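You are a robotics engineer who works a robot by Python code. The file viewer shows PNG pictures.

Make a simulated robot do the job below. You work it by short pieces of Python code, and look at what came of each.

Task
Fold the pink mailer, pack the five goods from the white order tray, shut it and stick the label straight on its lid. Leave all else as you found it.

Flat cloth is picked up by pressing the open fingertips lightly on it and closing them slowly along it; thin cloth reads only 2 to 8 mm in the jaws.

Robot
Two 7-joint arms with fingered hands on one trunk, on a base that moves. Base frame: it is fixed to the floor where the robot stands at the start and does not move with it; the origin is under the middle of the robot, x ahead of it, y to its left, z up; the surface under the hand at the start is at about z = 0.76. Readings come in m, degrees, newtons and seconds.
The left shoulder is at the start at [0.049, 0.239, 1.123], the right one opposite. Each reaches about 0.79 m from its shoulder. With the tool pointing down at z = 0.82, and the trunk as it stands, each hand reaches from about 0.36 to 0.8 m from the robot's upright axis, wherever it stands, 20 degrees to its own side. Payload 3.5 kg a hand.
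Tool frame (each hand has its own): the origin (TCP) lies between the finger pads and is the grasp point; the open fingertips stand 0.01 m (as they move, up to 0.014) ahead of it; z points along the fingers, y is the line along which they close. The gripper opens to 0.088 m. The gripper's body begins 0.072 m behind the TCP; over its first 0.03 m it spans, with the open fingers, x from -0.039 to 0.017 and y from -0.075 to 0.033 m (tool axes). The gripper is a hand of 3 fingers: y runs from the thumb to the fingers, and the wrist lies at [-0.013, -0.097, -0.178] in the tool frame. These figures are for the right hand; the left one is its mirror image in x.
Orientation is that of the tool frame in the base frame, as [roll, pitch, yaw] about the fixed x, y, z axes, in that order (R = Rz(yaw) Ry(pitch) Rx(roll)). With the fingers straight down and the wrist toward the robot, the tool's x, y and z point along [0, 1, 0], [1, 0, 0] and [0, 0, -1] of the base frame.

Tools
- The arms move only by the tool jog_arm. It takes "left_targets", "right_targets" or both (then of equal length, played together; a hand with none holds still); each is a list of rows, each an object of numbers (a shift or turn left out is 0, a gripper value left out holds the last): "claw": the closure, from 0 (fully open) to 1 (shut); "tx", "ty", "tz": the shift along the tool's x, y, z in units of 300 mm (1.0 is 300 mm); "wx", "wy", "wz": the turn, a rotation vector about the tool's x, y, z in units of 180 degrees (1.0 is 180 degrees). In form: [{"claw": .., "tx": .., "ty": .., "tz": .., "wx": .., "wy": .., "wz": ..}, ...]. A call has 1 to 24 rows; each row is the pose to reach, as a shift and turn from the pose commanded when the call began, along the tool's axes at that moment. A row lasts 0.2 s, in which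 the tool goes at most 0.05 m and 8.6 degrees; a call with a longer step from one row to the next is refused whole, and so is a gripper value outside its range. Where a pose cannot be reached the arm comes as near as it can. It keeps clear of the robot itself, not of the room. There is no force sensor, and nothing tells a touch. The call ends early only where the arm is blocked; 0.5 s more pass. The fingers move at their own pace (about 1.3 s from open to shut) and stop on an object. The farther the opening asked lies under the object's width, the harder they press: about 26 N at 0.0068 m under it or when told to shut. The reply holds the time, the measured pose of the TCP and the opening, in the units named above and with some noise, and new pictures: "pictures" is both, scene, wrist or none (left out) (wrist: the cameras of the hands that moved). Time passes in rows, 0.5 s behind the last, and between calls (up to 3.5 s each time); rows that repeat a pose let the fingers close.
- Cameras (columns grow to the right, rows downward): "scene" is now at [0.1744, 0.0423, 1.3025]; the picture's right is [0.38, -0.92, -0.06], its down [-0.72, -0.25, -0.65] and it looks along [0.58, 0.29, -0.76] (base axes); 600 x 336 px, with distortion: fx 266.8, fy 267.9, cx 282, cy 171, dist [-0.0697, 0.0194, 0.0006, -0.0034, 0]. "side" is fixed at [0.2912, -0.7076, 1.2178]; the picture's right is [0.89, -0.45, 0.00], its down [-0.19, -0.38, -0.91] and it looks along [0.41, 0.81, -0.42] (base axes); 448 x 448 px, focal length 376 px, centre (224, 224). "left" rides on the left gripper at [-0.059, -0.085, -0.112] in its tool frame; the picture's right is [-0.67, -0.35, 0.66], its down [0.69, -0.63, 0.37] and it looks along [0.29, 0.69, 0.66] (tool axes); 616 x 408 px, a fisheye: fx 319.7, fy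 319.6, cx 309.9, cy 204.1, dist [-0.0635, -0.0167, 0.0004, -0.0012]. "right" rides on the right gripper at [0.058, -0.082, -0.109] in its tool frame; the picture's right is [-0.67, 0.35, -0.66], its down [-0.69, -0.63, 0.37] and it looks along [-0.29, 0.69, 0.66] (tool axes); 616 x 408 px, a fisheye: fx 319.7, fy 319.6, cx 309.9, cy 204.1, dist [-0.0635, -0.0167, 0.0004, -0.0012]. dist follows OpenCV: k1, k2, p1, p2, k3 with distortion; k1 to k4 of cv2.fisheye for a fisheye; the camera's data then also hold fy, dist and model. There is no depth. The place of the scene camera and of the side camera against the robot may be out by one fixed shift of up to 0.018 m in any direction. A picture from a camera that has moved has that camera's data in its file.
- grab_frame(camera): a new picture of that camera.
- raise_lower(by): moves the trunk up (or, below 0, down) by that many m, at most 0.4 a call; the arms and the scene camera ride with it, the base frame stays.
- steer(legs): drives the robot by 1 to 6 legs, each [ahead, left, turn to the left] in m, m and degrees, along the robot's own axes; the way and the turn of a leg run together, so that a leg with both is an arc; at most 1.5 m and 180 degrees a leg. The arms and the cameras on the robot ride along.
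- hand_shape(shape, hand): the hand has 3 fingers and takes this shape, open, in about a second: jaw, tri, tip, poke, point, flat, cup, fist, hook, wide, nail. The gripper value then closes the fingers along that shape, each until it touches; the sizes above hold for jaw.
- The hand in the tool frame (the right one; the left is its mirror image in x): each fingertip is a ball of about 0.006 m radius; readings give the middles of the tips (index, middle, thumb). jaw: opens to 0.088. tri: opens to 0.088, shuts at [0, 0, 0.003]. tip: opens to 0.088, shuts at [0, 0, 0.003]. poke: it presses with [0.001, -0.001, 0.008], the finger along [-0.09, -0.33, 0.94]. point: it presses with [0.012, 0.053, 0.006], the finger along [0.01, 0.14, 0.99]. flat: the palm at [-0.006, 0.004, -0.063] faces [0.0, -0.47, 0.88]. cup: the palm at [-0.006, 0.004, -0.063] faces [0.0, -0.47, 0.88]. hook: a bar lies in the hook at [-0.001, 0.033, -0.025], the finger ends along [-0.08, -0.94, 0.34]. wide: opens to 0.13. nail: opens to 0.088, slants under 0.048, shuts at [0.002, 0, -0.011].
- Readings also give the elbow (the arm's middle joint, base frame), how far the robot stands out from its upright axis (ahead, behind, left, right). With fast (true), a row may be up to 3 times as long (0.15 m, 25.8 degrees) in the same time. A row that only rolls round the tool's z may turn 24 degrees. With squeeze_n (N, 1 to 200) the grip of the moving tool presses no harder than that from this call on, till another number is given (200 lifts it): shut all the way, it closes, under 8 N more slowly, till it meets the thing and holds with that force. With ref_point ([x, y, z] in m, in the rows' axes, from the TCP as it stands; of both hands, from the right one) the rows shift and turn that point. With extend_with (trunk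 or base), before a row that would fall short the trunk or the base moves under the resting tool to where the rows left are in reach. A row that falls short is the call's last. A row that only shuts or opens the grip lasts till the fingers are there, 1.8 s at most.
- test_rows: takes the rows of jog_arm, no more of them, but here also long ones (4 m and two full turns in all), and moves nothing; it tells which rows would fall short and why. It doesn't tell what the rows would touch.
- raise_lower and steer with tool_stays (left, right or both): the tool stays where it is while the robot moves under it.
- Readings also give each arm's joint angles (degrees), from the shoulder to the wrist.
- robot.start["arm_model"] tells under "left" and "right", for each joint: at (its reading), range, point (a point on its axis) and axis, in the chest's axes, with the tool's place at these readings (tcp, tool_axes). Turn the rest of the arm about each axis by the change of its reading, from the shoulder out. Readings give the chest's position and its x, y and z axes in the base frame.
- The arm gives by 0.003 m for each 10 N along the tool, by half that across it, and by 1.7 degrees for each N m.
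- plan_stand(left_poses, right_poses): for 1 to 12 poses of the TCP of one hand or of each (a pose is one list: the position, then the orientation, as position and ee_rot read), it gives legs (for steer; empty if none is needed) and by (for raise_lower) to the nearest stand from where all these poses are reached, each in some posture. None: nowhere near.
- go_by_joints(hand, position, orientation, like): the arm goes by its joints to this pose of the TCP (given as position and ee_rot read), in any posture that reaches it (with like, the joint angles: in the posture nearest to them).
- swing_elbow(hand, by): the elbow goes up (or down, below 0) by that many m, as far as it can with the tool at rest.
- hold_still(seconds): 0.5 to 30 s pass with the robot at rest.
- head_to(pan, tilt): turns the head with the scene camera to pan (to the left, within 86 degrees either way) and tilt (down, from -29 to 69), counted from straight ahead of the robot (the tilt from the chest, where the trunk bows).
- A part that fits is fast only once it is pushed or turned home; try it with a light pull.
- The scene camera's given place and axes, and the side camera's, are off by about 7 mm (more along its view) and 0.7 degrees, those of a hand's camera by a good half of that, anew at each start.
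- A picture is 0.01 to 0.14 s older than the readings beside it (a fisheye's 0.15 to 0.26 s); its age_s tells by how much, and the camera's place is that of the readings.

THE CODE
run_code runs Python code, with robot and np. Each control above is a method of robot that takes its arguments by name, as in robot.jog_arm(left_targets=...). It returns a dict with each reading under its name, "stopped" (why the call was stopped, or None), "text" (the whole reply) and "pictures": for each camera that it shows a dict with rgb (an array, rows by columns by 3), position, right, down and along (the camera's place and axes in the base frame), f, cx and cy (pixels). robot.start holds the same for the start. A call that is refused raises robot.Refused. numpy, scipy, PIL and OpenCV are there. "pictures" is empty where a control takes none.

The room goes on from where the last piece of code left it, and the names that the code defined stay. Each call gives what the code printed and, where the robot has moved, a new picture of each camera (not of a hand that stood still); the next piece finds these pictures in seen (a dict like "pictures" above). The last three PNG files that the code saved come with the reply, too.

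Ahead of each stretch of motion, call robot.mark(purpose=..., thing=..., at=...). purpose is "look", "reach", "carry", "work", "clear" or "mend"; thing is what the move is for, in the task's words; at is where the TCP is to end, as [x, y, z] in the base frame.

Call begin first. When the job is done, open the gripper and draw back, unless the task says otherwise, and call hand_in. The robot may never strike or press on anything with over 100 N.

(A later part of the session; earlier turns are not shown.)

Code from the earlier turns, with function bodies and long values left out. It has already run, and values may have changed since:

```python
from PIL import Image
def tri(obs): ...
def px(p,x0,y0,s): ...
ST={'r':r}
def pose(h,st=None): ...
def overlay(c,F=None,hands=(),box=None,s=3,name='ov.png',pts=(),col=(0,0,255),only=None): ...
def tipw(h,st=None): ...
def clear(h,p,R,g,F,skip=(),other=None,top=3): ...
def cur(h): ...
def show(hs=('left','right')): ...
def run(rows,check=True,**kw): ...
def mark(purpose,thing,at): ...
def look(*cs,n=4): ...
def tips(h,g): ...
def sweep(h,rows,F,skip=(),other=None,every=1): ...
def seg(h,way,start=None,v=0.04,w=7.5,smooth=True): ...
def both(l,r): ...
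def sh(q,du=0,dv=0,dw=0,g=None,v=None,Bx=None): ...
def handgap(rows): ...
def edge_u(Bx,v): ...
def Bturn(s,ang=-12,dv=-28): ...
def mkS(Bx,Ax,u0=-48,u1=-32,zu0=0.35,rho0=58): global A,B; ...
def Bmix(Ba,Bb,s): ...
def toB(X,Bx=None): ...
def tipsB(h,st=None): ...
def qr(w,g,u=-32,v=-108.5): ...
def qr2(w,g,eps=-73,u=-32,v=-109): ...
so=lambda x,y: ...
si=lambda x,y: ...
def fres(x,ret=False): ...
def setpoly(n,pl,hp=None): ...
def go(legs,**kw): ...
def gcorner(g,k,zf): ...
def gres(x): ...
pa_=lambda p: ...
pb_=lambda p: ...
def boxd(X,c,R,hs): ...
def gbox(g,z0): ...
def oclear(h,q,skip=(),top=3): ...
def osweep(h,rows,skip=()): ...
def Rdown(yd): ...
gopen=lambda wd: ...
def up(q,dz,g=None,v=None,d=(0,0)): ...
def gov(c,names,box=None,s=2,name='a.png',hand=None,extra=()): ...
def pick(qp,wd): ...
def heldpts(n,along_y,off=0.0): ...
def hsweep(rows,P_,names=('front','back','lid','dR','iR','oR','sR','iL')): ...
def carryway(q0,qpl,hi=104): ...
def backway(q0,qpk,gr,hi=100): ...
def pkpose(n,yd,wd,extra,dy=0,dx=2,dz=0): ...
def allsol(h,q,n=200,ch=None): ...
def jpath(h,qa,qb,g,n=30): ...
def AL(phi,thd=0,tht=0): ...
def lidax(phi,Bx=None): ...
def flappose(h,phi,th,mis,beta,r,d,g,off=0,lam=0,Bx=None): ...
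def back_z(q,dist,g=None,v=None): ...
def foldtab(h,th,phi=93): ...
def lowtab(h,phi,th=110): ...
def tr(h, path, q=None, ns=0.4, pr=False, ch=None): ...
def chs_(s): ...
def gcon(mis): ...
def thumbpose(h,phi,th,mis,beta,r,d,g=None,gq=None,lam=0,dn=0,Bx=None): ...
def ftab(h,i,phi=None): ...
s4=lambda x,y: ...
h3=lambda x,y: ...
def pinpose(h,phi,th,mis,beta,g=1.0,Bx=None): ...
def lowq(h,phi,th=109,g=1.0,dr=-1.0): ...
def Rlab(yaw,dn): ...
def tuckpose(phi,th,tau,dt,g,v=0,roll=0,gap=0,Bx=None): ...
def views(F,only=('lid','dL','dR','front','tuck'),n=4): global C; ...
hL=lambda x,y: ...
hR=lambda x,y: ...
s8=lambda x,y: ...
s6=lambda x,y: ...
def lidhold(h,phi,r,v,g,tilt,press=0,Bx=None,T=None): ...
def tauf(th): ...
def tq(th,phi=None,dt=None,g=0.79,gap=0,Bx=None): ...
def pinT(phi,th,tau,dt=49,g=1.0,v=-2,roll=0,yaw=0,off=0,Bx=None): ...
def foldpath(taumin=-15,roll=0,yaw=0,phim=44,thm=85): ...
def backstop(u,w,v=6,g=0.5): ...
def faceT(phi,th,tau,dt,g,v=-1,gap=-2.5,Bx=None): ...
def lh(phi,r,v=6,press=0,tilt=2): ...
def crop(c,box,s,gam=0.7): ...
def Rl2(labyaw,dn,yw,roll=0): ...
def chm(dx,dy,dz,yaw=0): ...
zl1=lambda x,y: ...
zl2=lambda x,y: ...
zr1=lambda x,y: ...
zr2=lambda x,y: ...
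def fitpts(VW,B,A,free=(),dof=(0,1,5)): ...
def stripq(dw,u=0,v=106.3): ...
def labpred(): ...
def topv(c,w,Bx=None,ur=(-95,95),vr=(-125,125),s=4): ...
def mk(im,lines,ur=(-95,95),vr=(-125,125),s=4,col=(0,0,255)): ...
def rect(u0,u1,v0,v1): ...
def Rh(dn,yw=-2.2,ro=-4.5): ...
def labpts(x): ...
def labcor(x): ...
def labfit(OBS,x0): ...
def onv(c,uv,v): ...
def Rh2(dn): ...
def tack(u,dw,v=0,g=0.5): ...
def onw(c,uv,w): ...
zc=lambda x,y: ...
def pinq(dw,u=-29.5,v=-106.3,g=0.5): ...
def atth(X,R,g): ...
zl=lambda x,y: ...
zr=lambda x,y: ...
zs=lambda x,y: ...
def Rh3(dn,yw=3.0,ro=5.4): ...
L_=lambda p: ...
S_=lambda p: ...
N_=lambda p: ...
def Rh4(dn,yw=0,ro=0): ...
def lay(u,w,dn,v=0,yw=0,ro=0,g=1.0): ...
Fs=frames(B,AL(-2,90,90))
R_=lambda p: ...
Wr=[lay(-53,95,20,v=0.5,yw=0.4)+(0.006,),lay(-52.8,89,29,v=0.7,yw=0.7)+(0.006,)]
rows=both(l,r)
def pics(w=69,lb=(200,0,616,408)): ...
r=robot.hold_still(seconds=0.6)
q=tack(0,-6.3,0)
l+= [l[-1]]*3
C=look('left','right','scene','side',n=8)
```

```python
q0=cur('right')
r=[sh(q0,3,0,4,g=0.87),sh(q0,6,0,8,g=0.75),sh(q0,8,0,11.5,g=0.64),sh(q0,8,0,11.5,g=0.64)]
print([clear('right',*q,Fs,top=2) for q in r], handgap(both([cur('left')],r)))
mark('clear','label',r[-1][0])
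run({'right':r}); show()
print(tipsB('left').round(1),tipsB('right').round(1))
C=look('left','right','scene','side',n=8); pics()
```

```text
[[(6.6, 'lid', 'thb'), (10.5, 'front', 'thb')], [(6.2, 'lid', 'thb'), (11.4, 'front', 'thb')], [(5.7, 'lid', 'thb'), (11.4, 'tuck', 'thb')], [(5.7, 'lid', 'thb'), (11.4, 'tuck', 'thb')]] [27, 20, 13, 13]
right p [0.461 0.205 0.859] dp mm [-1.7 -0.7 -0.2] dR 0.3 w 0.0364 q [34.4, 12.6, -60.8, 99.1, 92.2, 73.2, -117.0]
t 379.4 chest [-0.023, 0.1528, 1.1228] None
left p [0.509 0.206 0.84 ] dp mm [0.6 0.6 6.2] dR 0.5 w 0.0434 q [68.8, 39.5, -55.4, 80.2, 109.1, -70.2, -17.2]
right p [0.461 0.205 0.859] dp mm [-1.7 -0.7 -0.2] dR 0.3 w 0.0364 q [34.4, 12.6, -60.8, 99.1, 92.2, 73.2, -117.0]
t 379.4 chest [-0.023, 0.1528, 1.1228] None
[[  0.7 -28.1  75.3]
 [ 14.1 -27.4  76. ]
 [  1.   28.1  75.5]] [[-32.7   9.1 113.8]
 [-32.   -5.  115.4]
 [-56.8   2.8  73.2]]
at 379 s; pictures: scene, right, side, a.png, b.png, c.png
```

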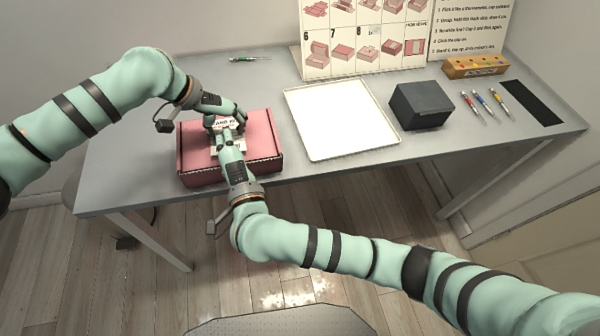

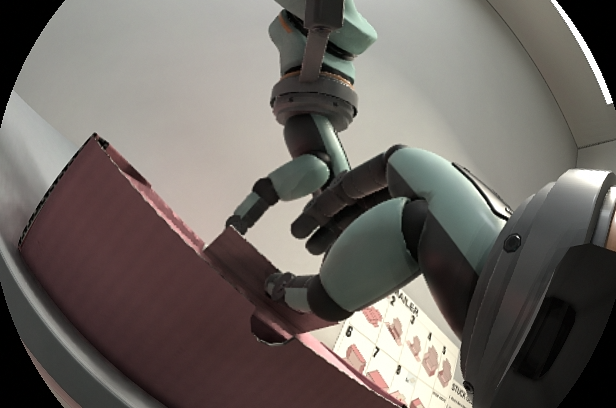

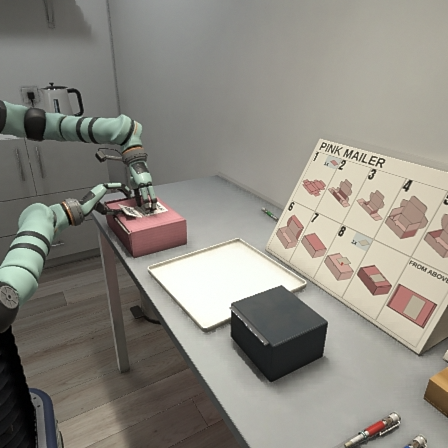

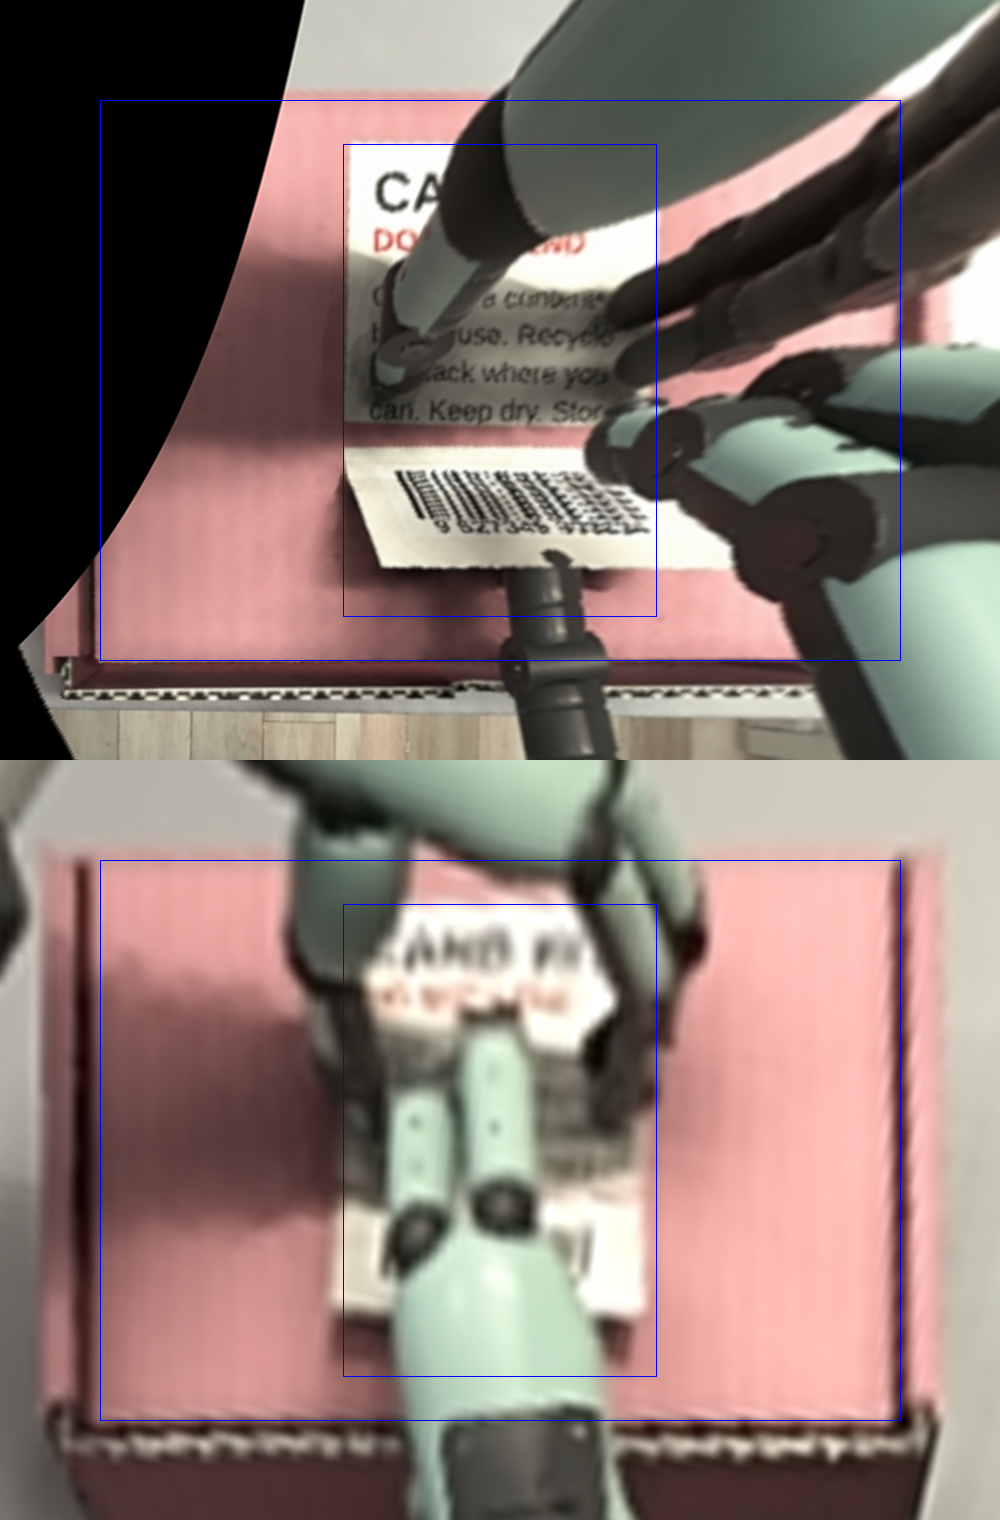

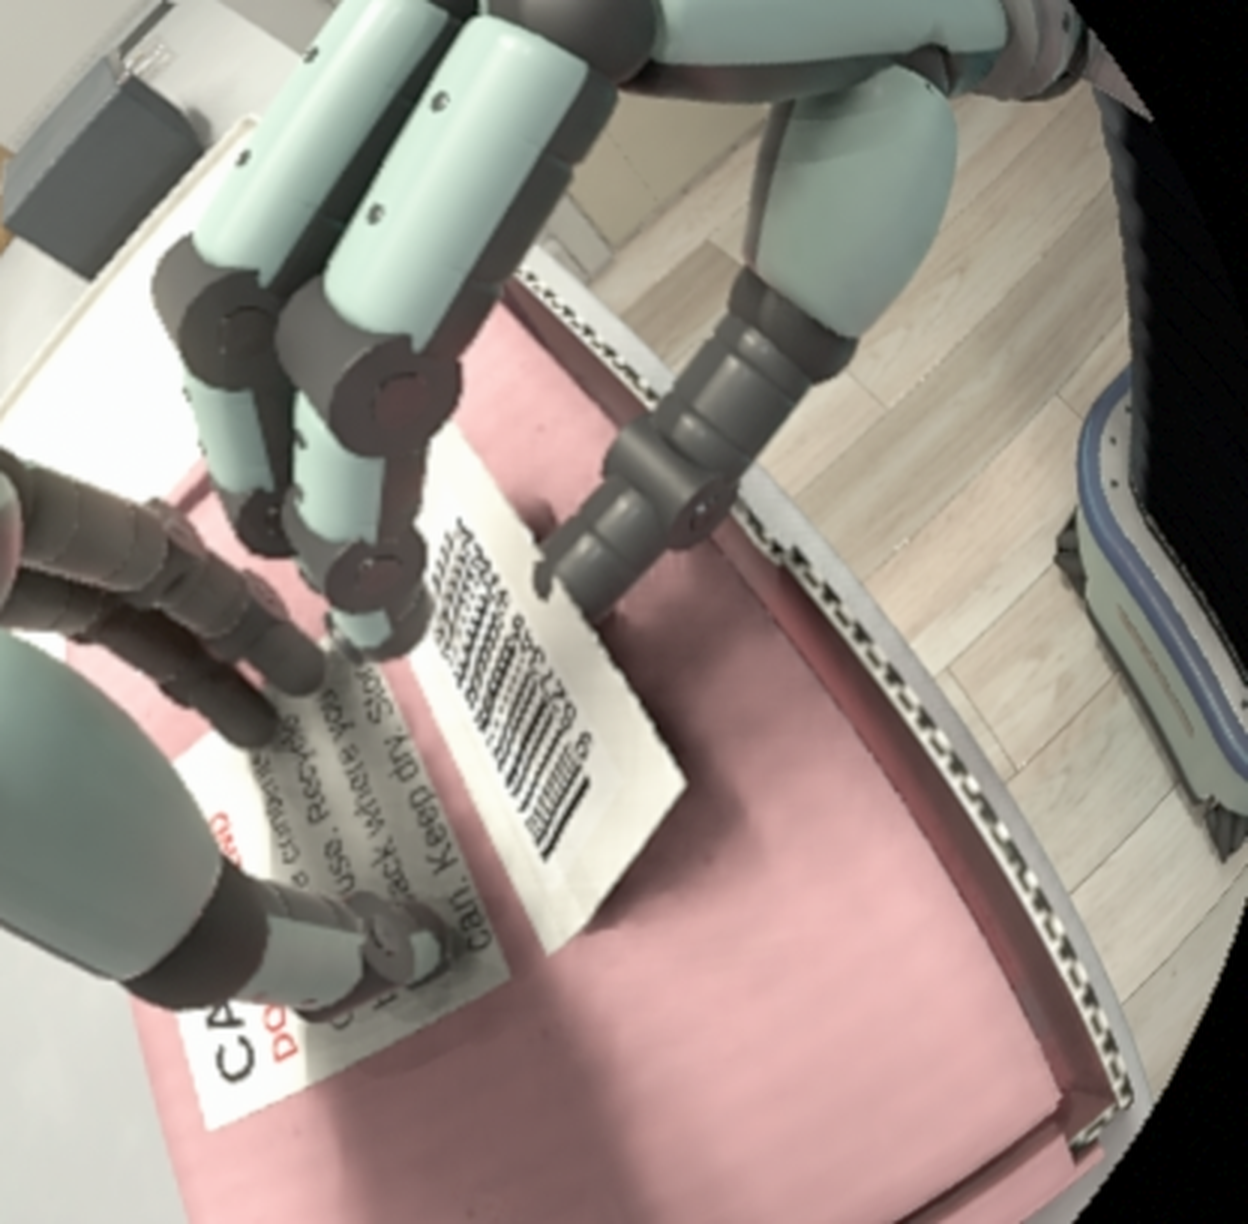

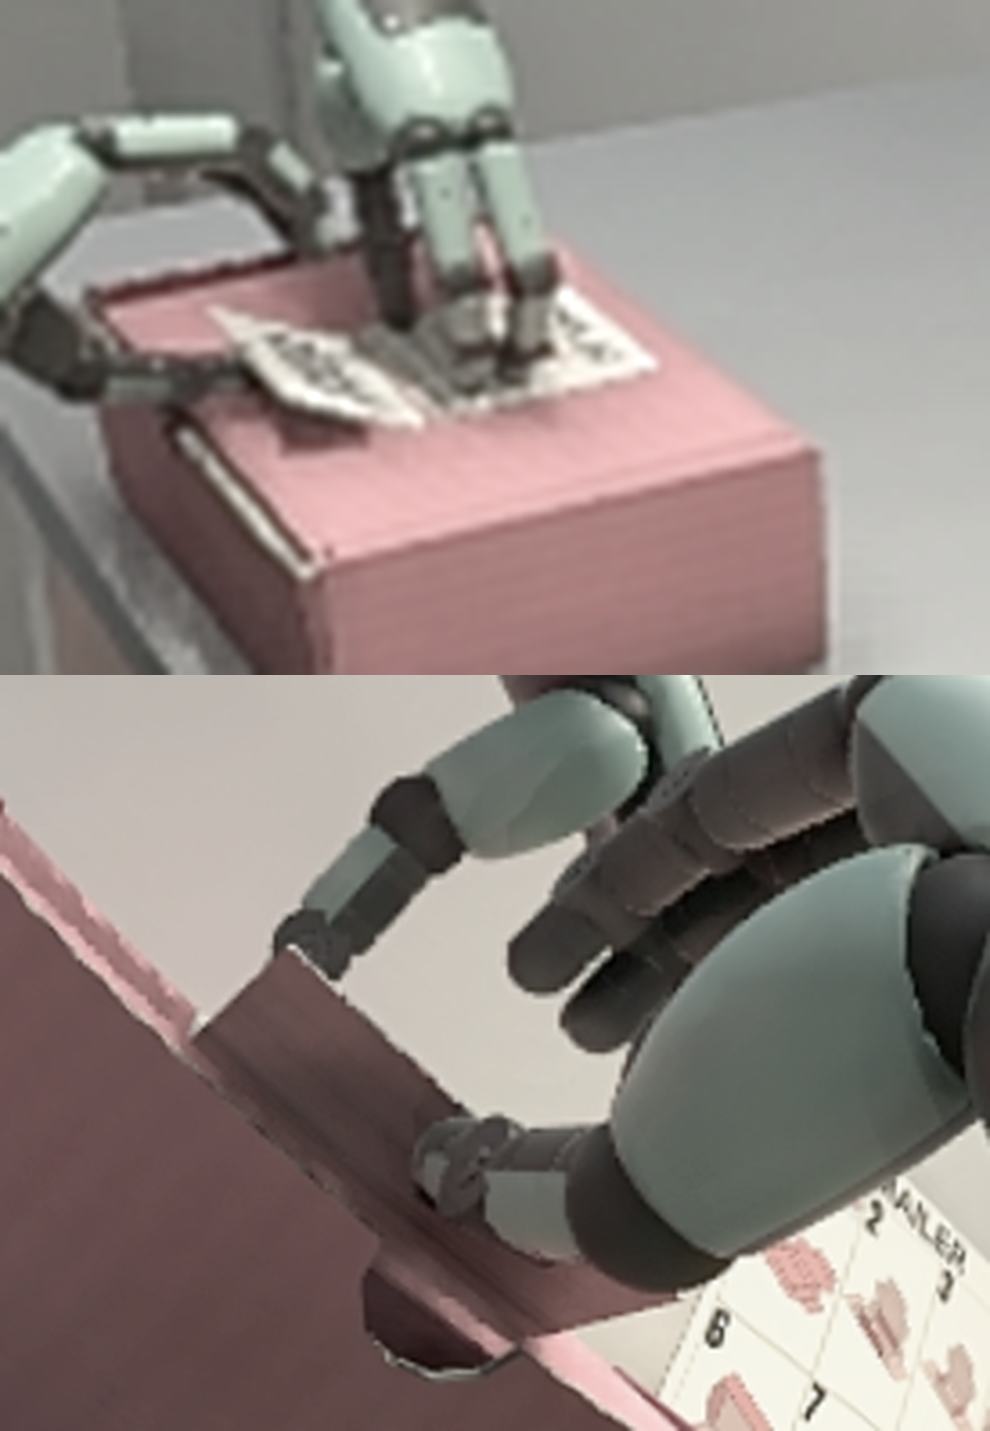

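```python
L2=lambda p:(C['left'],px(p,200,0,3))
for k,o in {'nL':[L2((686,783)),R_((290,947)),S_((207,308))],'nR':[S_((283,400)),R_((700,1298))]}.items():
    X,r=tri(o); print(k,toB(X)[0].round(1),r)
print(ST['r']['right_fingertips'])
p,R=pose('right')
a=overlay(C['left'],None,(),(340,130,470,240),8,None,pts=list(tipw('right'))+[p+R@tips('right',0.64)[2]])
b=overlay(C['right'],None,(),(230,240,360,350),8,None,pts=list(tipw('right'))+[p+R@tips('right',0.64)[2]])
c=overlay(C['side'],None,(),(95,180,160,235),16,None,pts=list(tipw('right'))+[p+R@tips('right',0.64)[2]])
G=lambda a,g:(255*(a/255)**g).astype(np.uint8)
Image.fromarray(G(a,0.6)).save('a.png'); Image.fromarray(G(b,0.5)).save('b.png'); Image.fromarray(G(c,0.6)).save('c.png')
print(ST['r']['text'])
```

```text
nL [-51.7  37.8  85.3] [array([6. , 0.1]), array([1.5, 1.9]), array([ 0.6, -0.5])]
nR [-55.2 -37.8  85.6] [array([-0.1, -0.6]), array([-0.9,  2.8])]
[[0.0046, 0.0207, 0.0033], [-0.0096, 0.0215, 0.0023], [0.0015, -0.0268, 0.0019]]
t: 379.4
left_position: [0.509, 0.2064, 0.8397]
left_ee_rot: [179.7, -0.4, 9.6]
left_gripper_width: 0.0434
left_shape: jaw
left_fingertips: [[-0.005, 0.028, 0.0032], [0.0084, 0.0285, 0.0026], [0.0003, -0.028, 0.0028]]
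left_joint angles: [68.8, 39.5, -55.4, 80.2, 109.1, -70.2, -17.2]
left_elbow: [0.298, 0.5029, 1.0202]
right_position: [0.4605, 0.2053, 0.8588]
right_ee_rot: [119.4, 1.6, 99.5]
right_gripper_width: 0.0364
right_shape: jaw
right_fingertips: [[0.0046, 0.0207, 0.0033], [-0.0096, 0.0215, 0.0023], [0.0015, -0.0268, 0.0019]]
right_joint angles: [34.4, 12.6, -60.8, 99.1, 92.2, 73.2, -117.0]
right_elbow: [0.1662, -0.1086, 0.8499]
right joints allow a turn about the tool's z of: [50.0, -130.0]
trunk travel left (down, up): [-0.201, 0.254]
robot x, y, heading: [-0.0475, 0.1535, -0.1]
stands out: [0.603, 0.256, 0.426, 0.321]
chest position: [-0.023, 0.1528, 1.1228]
chest axes: [[0.9853, 0.0015, -0.171], [-0.0017, 1.0, -0.0008], [0.171, 0.0011, 0.9853]]
head pan, tilt: [-8.1, 48.1]
at 379 s; pictures: a.png, b.png, c.png
```

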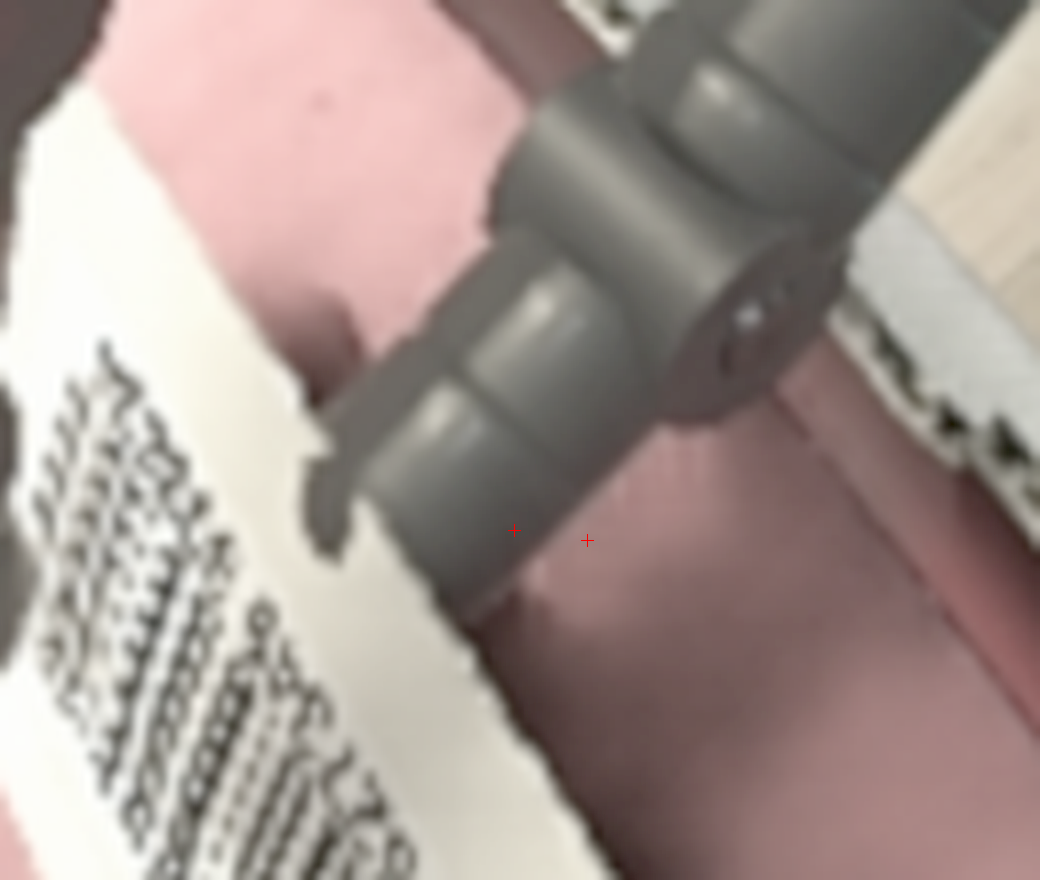

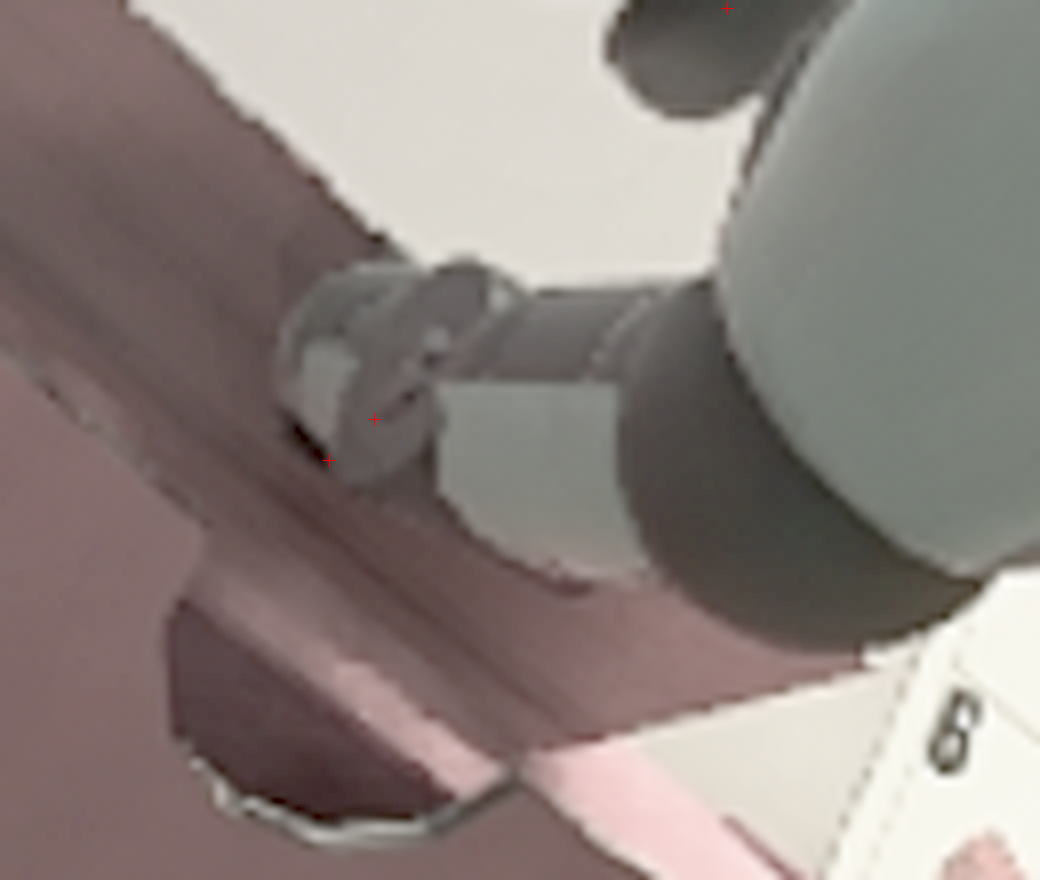

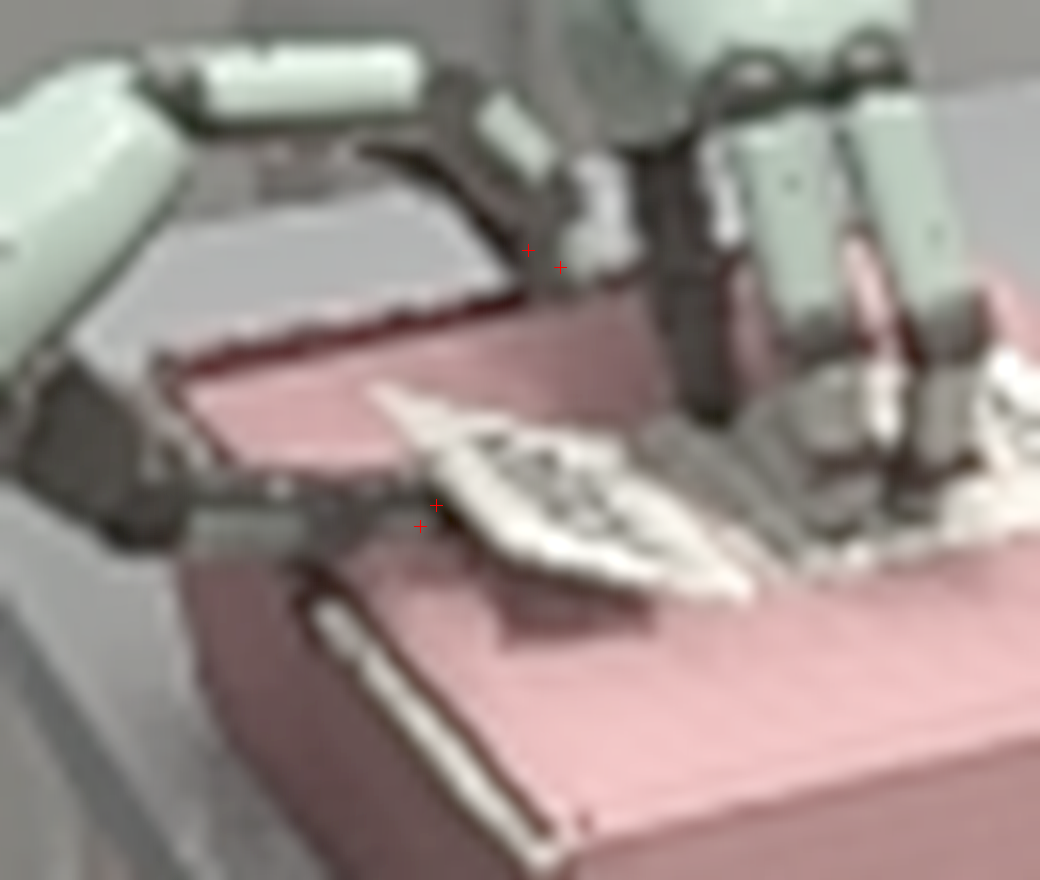

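```python
q0=cur('right')
r=[sh(q0,-2.7*k,0,0.3*k) for k in (1,2,3)]
mark('clear','label',r[-1][0])
run({'right':r}); show()
print(tipsB('left').round(1),tipsB('right').round(1),ST['r']['right_fingertips'])
C=look('left','right','scene','side',n=8)
def pics2():
    a=overlay(C['left'],None,(),(270,100,520,380),4,None,pts=list(tipw('right')))
    b=overlay(C['right'],None,(),(190,210,390,360),5,None,pts=list(tipw('right')))
    c=overlay(C['side'],None,(),(90,175,190,240),10,None,pts=list(tipw('right')))
    Image.fromarray(G(a,0.7)).save('a.png'); Image.fromarray(np.vstack([G(b,0.5),G(c,0.7)])).save('b.png')
    Image.fromarray(np.vstack([mk(topv(C[k],69),rect(-59,59,-39.1,39.1)+rect(-70,70,-100,100)) for k in('left','scene')])).save('c.png')
pics2()
```

```text
right p [0.454 0.205 0.86 ] dp mm [-0.  -0.7 -0.2] dR 0.5 w 0.0323 q [33.5, 12.6, -61.1, 100.3, 91.5, 73.6, -118.0]
t 381.2 chest [-0.0221, 0.1509, 1.1213] None
left p [0.509 0.206 0.839] dp mm [0.8 0.2 5.9] dR 0.9 w 0.0437 q [68.6, 39.6, -55.2, 80.4, 108.9, -69.9, -17.3]
right p [0.454 0.205 0.86 ] dp mm [-0.  -0.7 -0.2] dR 0.5 w 0.0323 q [33.5, 12.6, -61.1, 100.3, 91.5, 73.6, -118.0]
t 381.2 chest [-0.0221, 0.1509, 1.1213] None
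[[  1.  -28.6  75.2]
 [ 14.9 -26.3  75.6]
 [  1.   27.7  75.2]] [[-39.1   9.6 115.8]
 [-38.4  -5.2 116.3]
 [-60.6   1.3  76.5]] [[0.0052, 0.0217, 0.0028], [-0.0096, 0.0215, 0.0023], [-0.0001, -0.0235, 0.0029]]
at 381 s; pictures: scene, right, side, a.png, b.png, c.png
```

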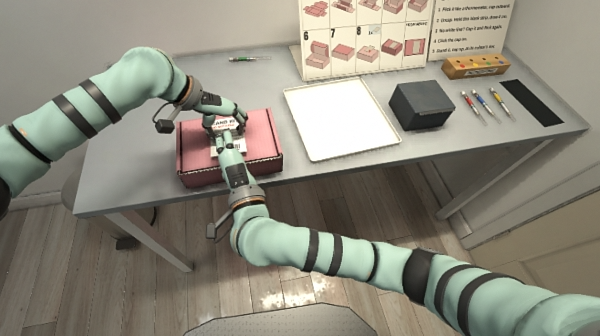

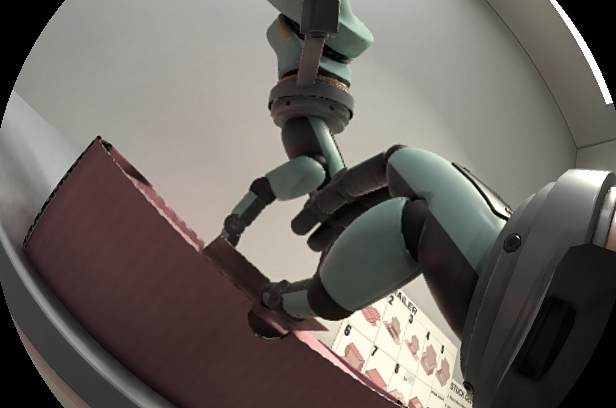

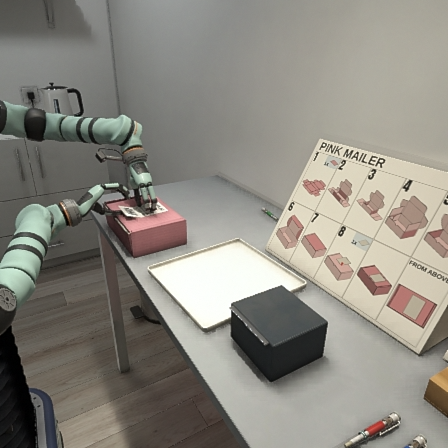

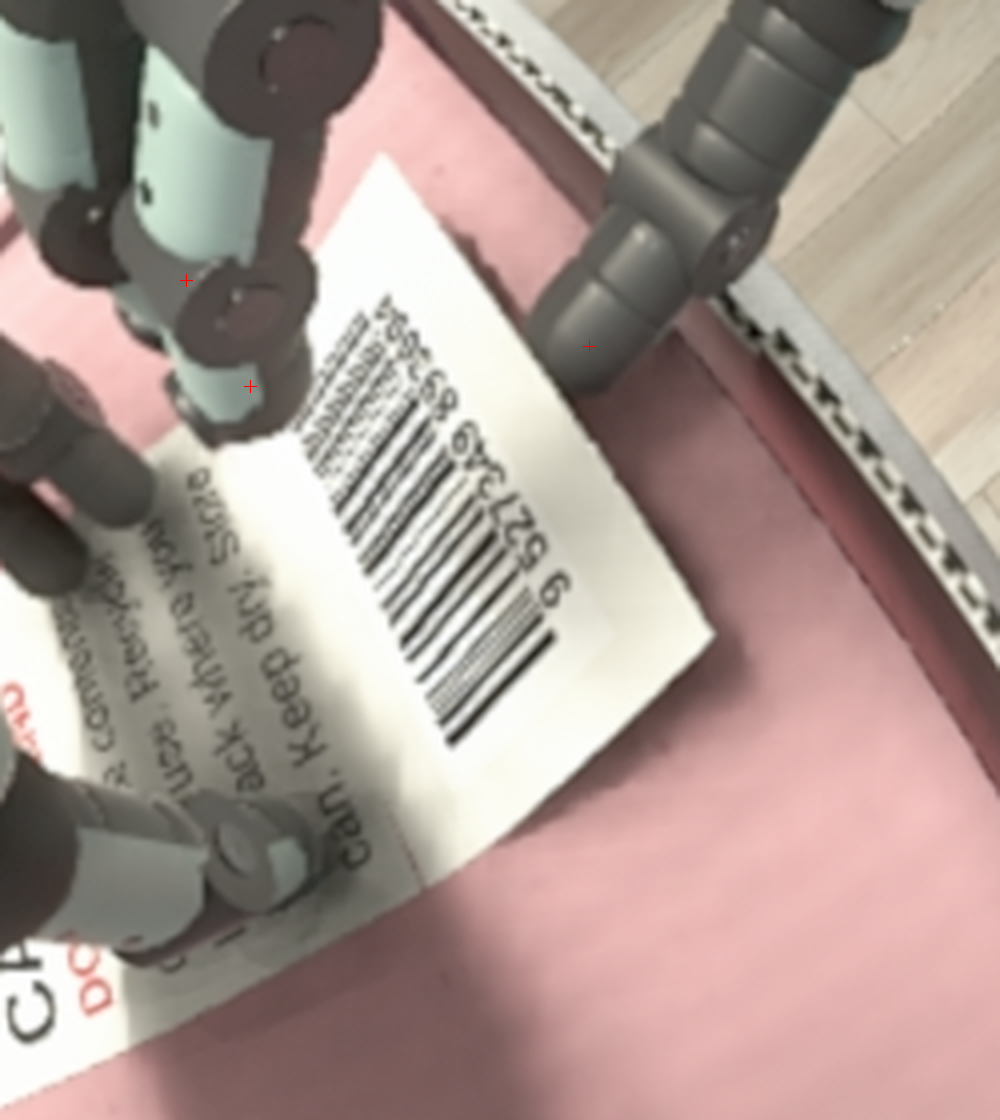

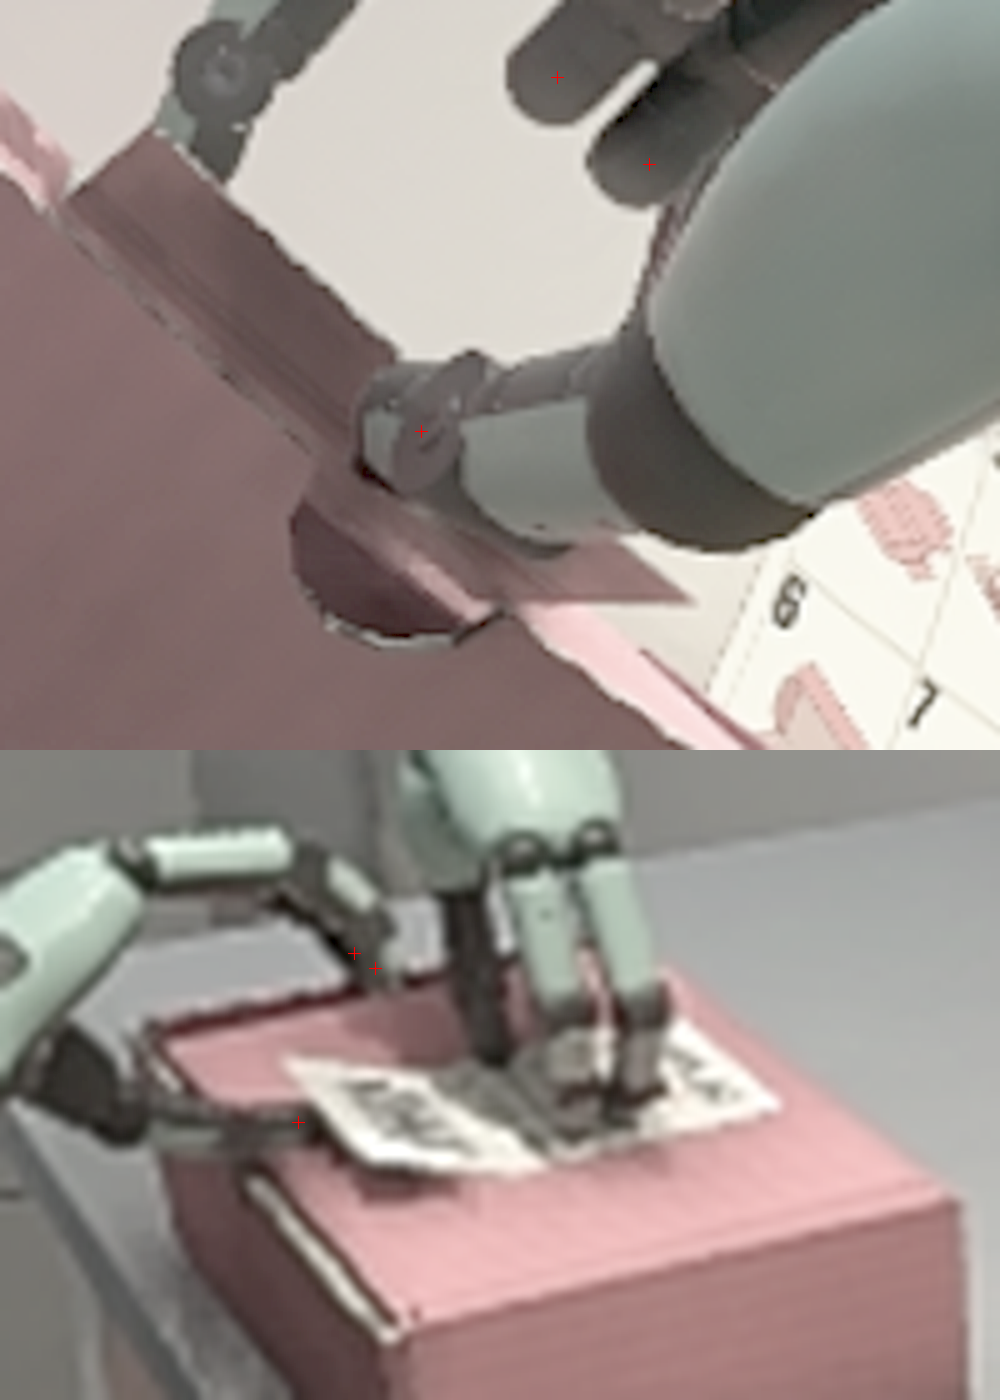

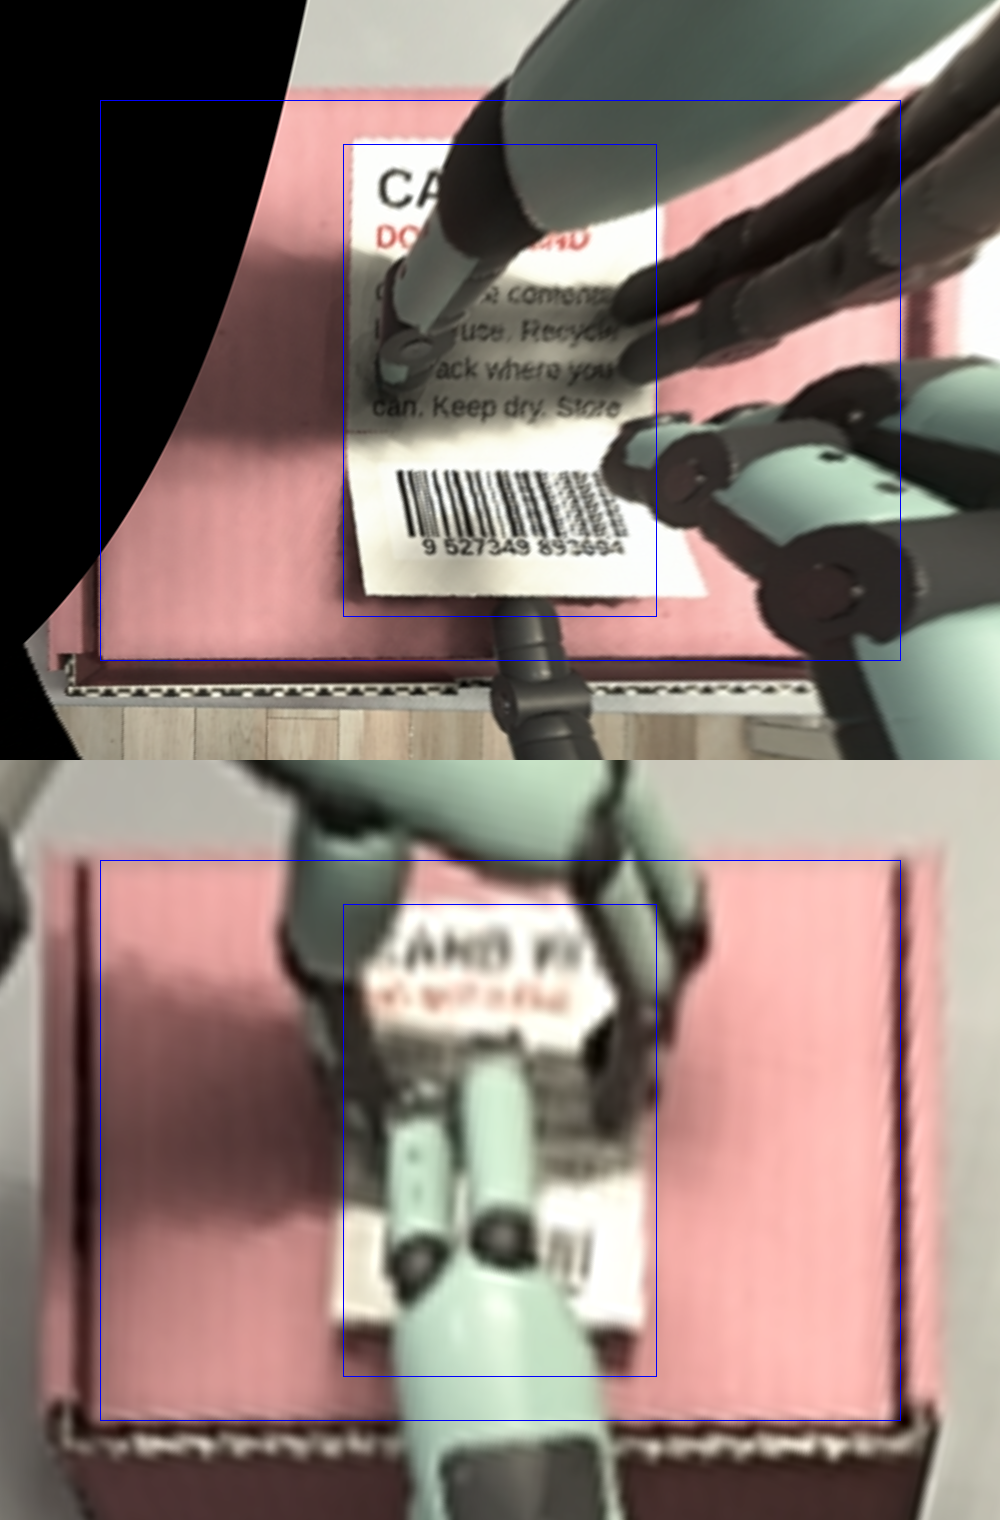

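```python
q0=cur('right')
r=[sh(q0,-3.5,0,0.3),sh(q0,-7.5,0,1),sh(q0,-12,0,3)]
mark('clear','label',r[-1][0])
run({'right':r}); show()
print(tipsB('left').round(1),tipsB('right').round(1),ST['r']['right_fingertips'])
C=look('left','right','scene','side',n=8)
pics2()
```

```text
right p [0.441 0.204 0.863] dp mm [-0.8 -0.1 -0.1] dR 0.3 w 0.0323 q [31.8, 12.6, -61.5, 102.6, 90.6, 74.3, -119.8]
t 382.3 chest [-0.0223, 0.1509, 1.1214] None
left p [0.509 0.206 0.84 ] dp mm [0.7 0.3 6.2] dR 0.6 w 0.0431 q [68.7, 39.6, -55.3, 80.3, 108.9, -70.0, -17.0]
right p [0.441 0.204 0.863] dp mm [-0.8 -0.1 -0.1] dR 0.3 w 0.0323 q [31.8, 12.6, -61.5, 102.6, 90.6, 74.3, -119.8]
t 382.3 chest [-0.0223, 0.1509, 1.1214] None
[[  0.9 -28.4  75.4]
 [ 14.7 -27.1  76.6]
 [  1.2  27.2  75.3]] [[-51.8  10.3 118.9]
 [-51.1  -4.5 119.4]
 [-73.3   2.   79.6]] [[0.0052, 0.0217, 0.0028], [-0.0096, 0.0215, 0.0023], [-0.0001, -0.0235, 0.0029]]
at 382 s; pictures: scene, right, side, a.png, b.png, c.png
```

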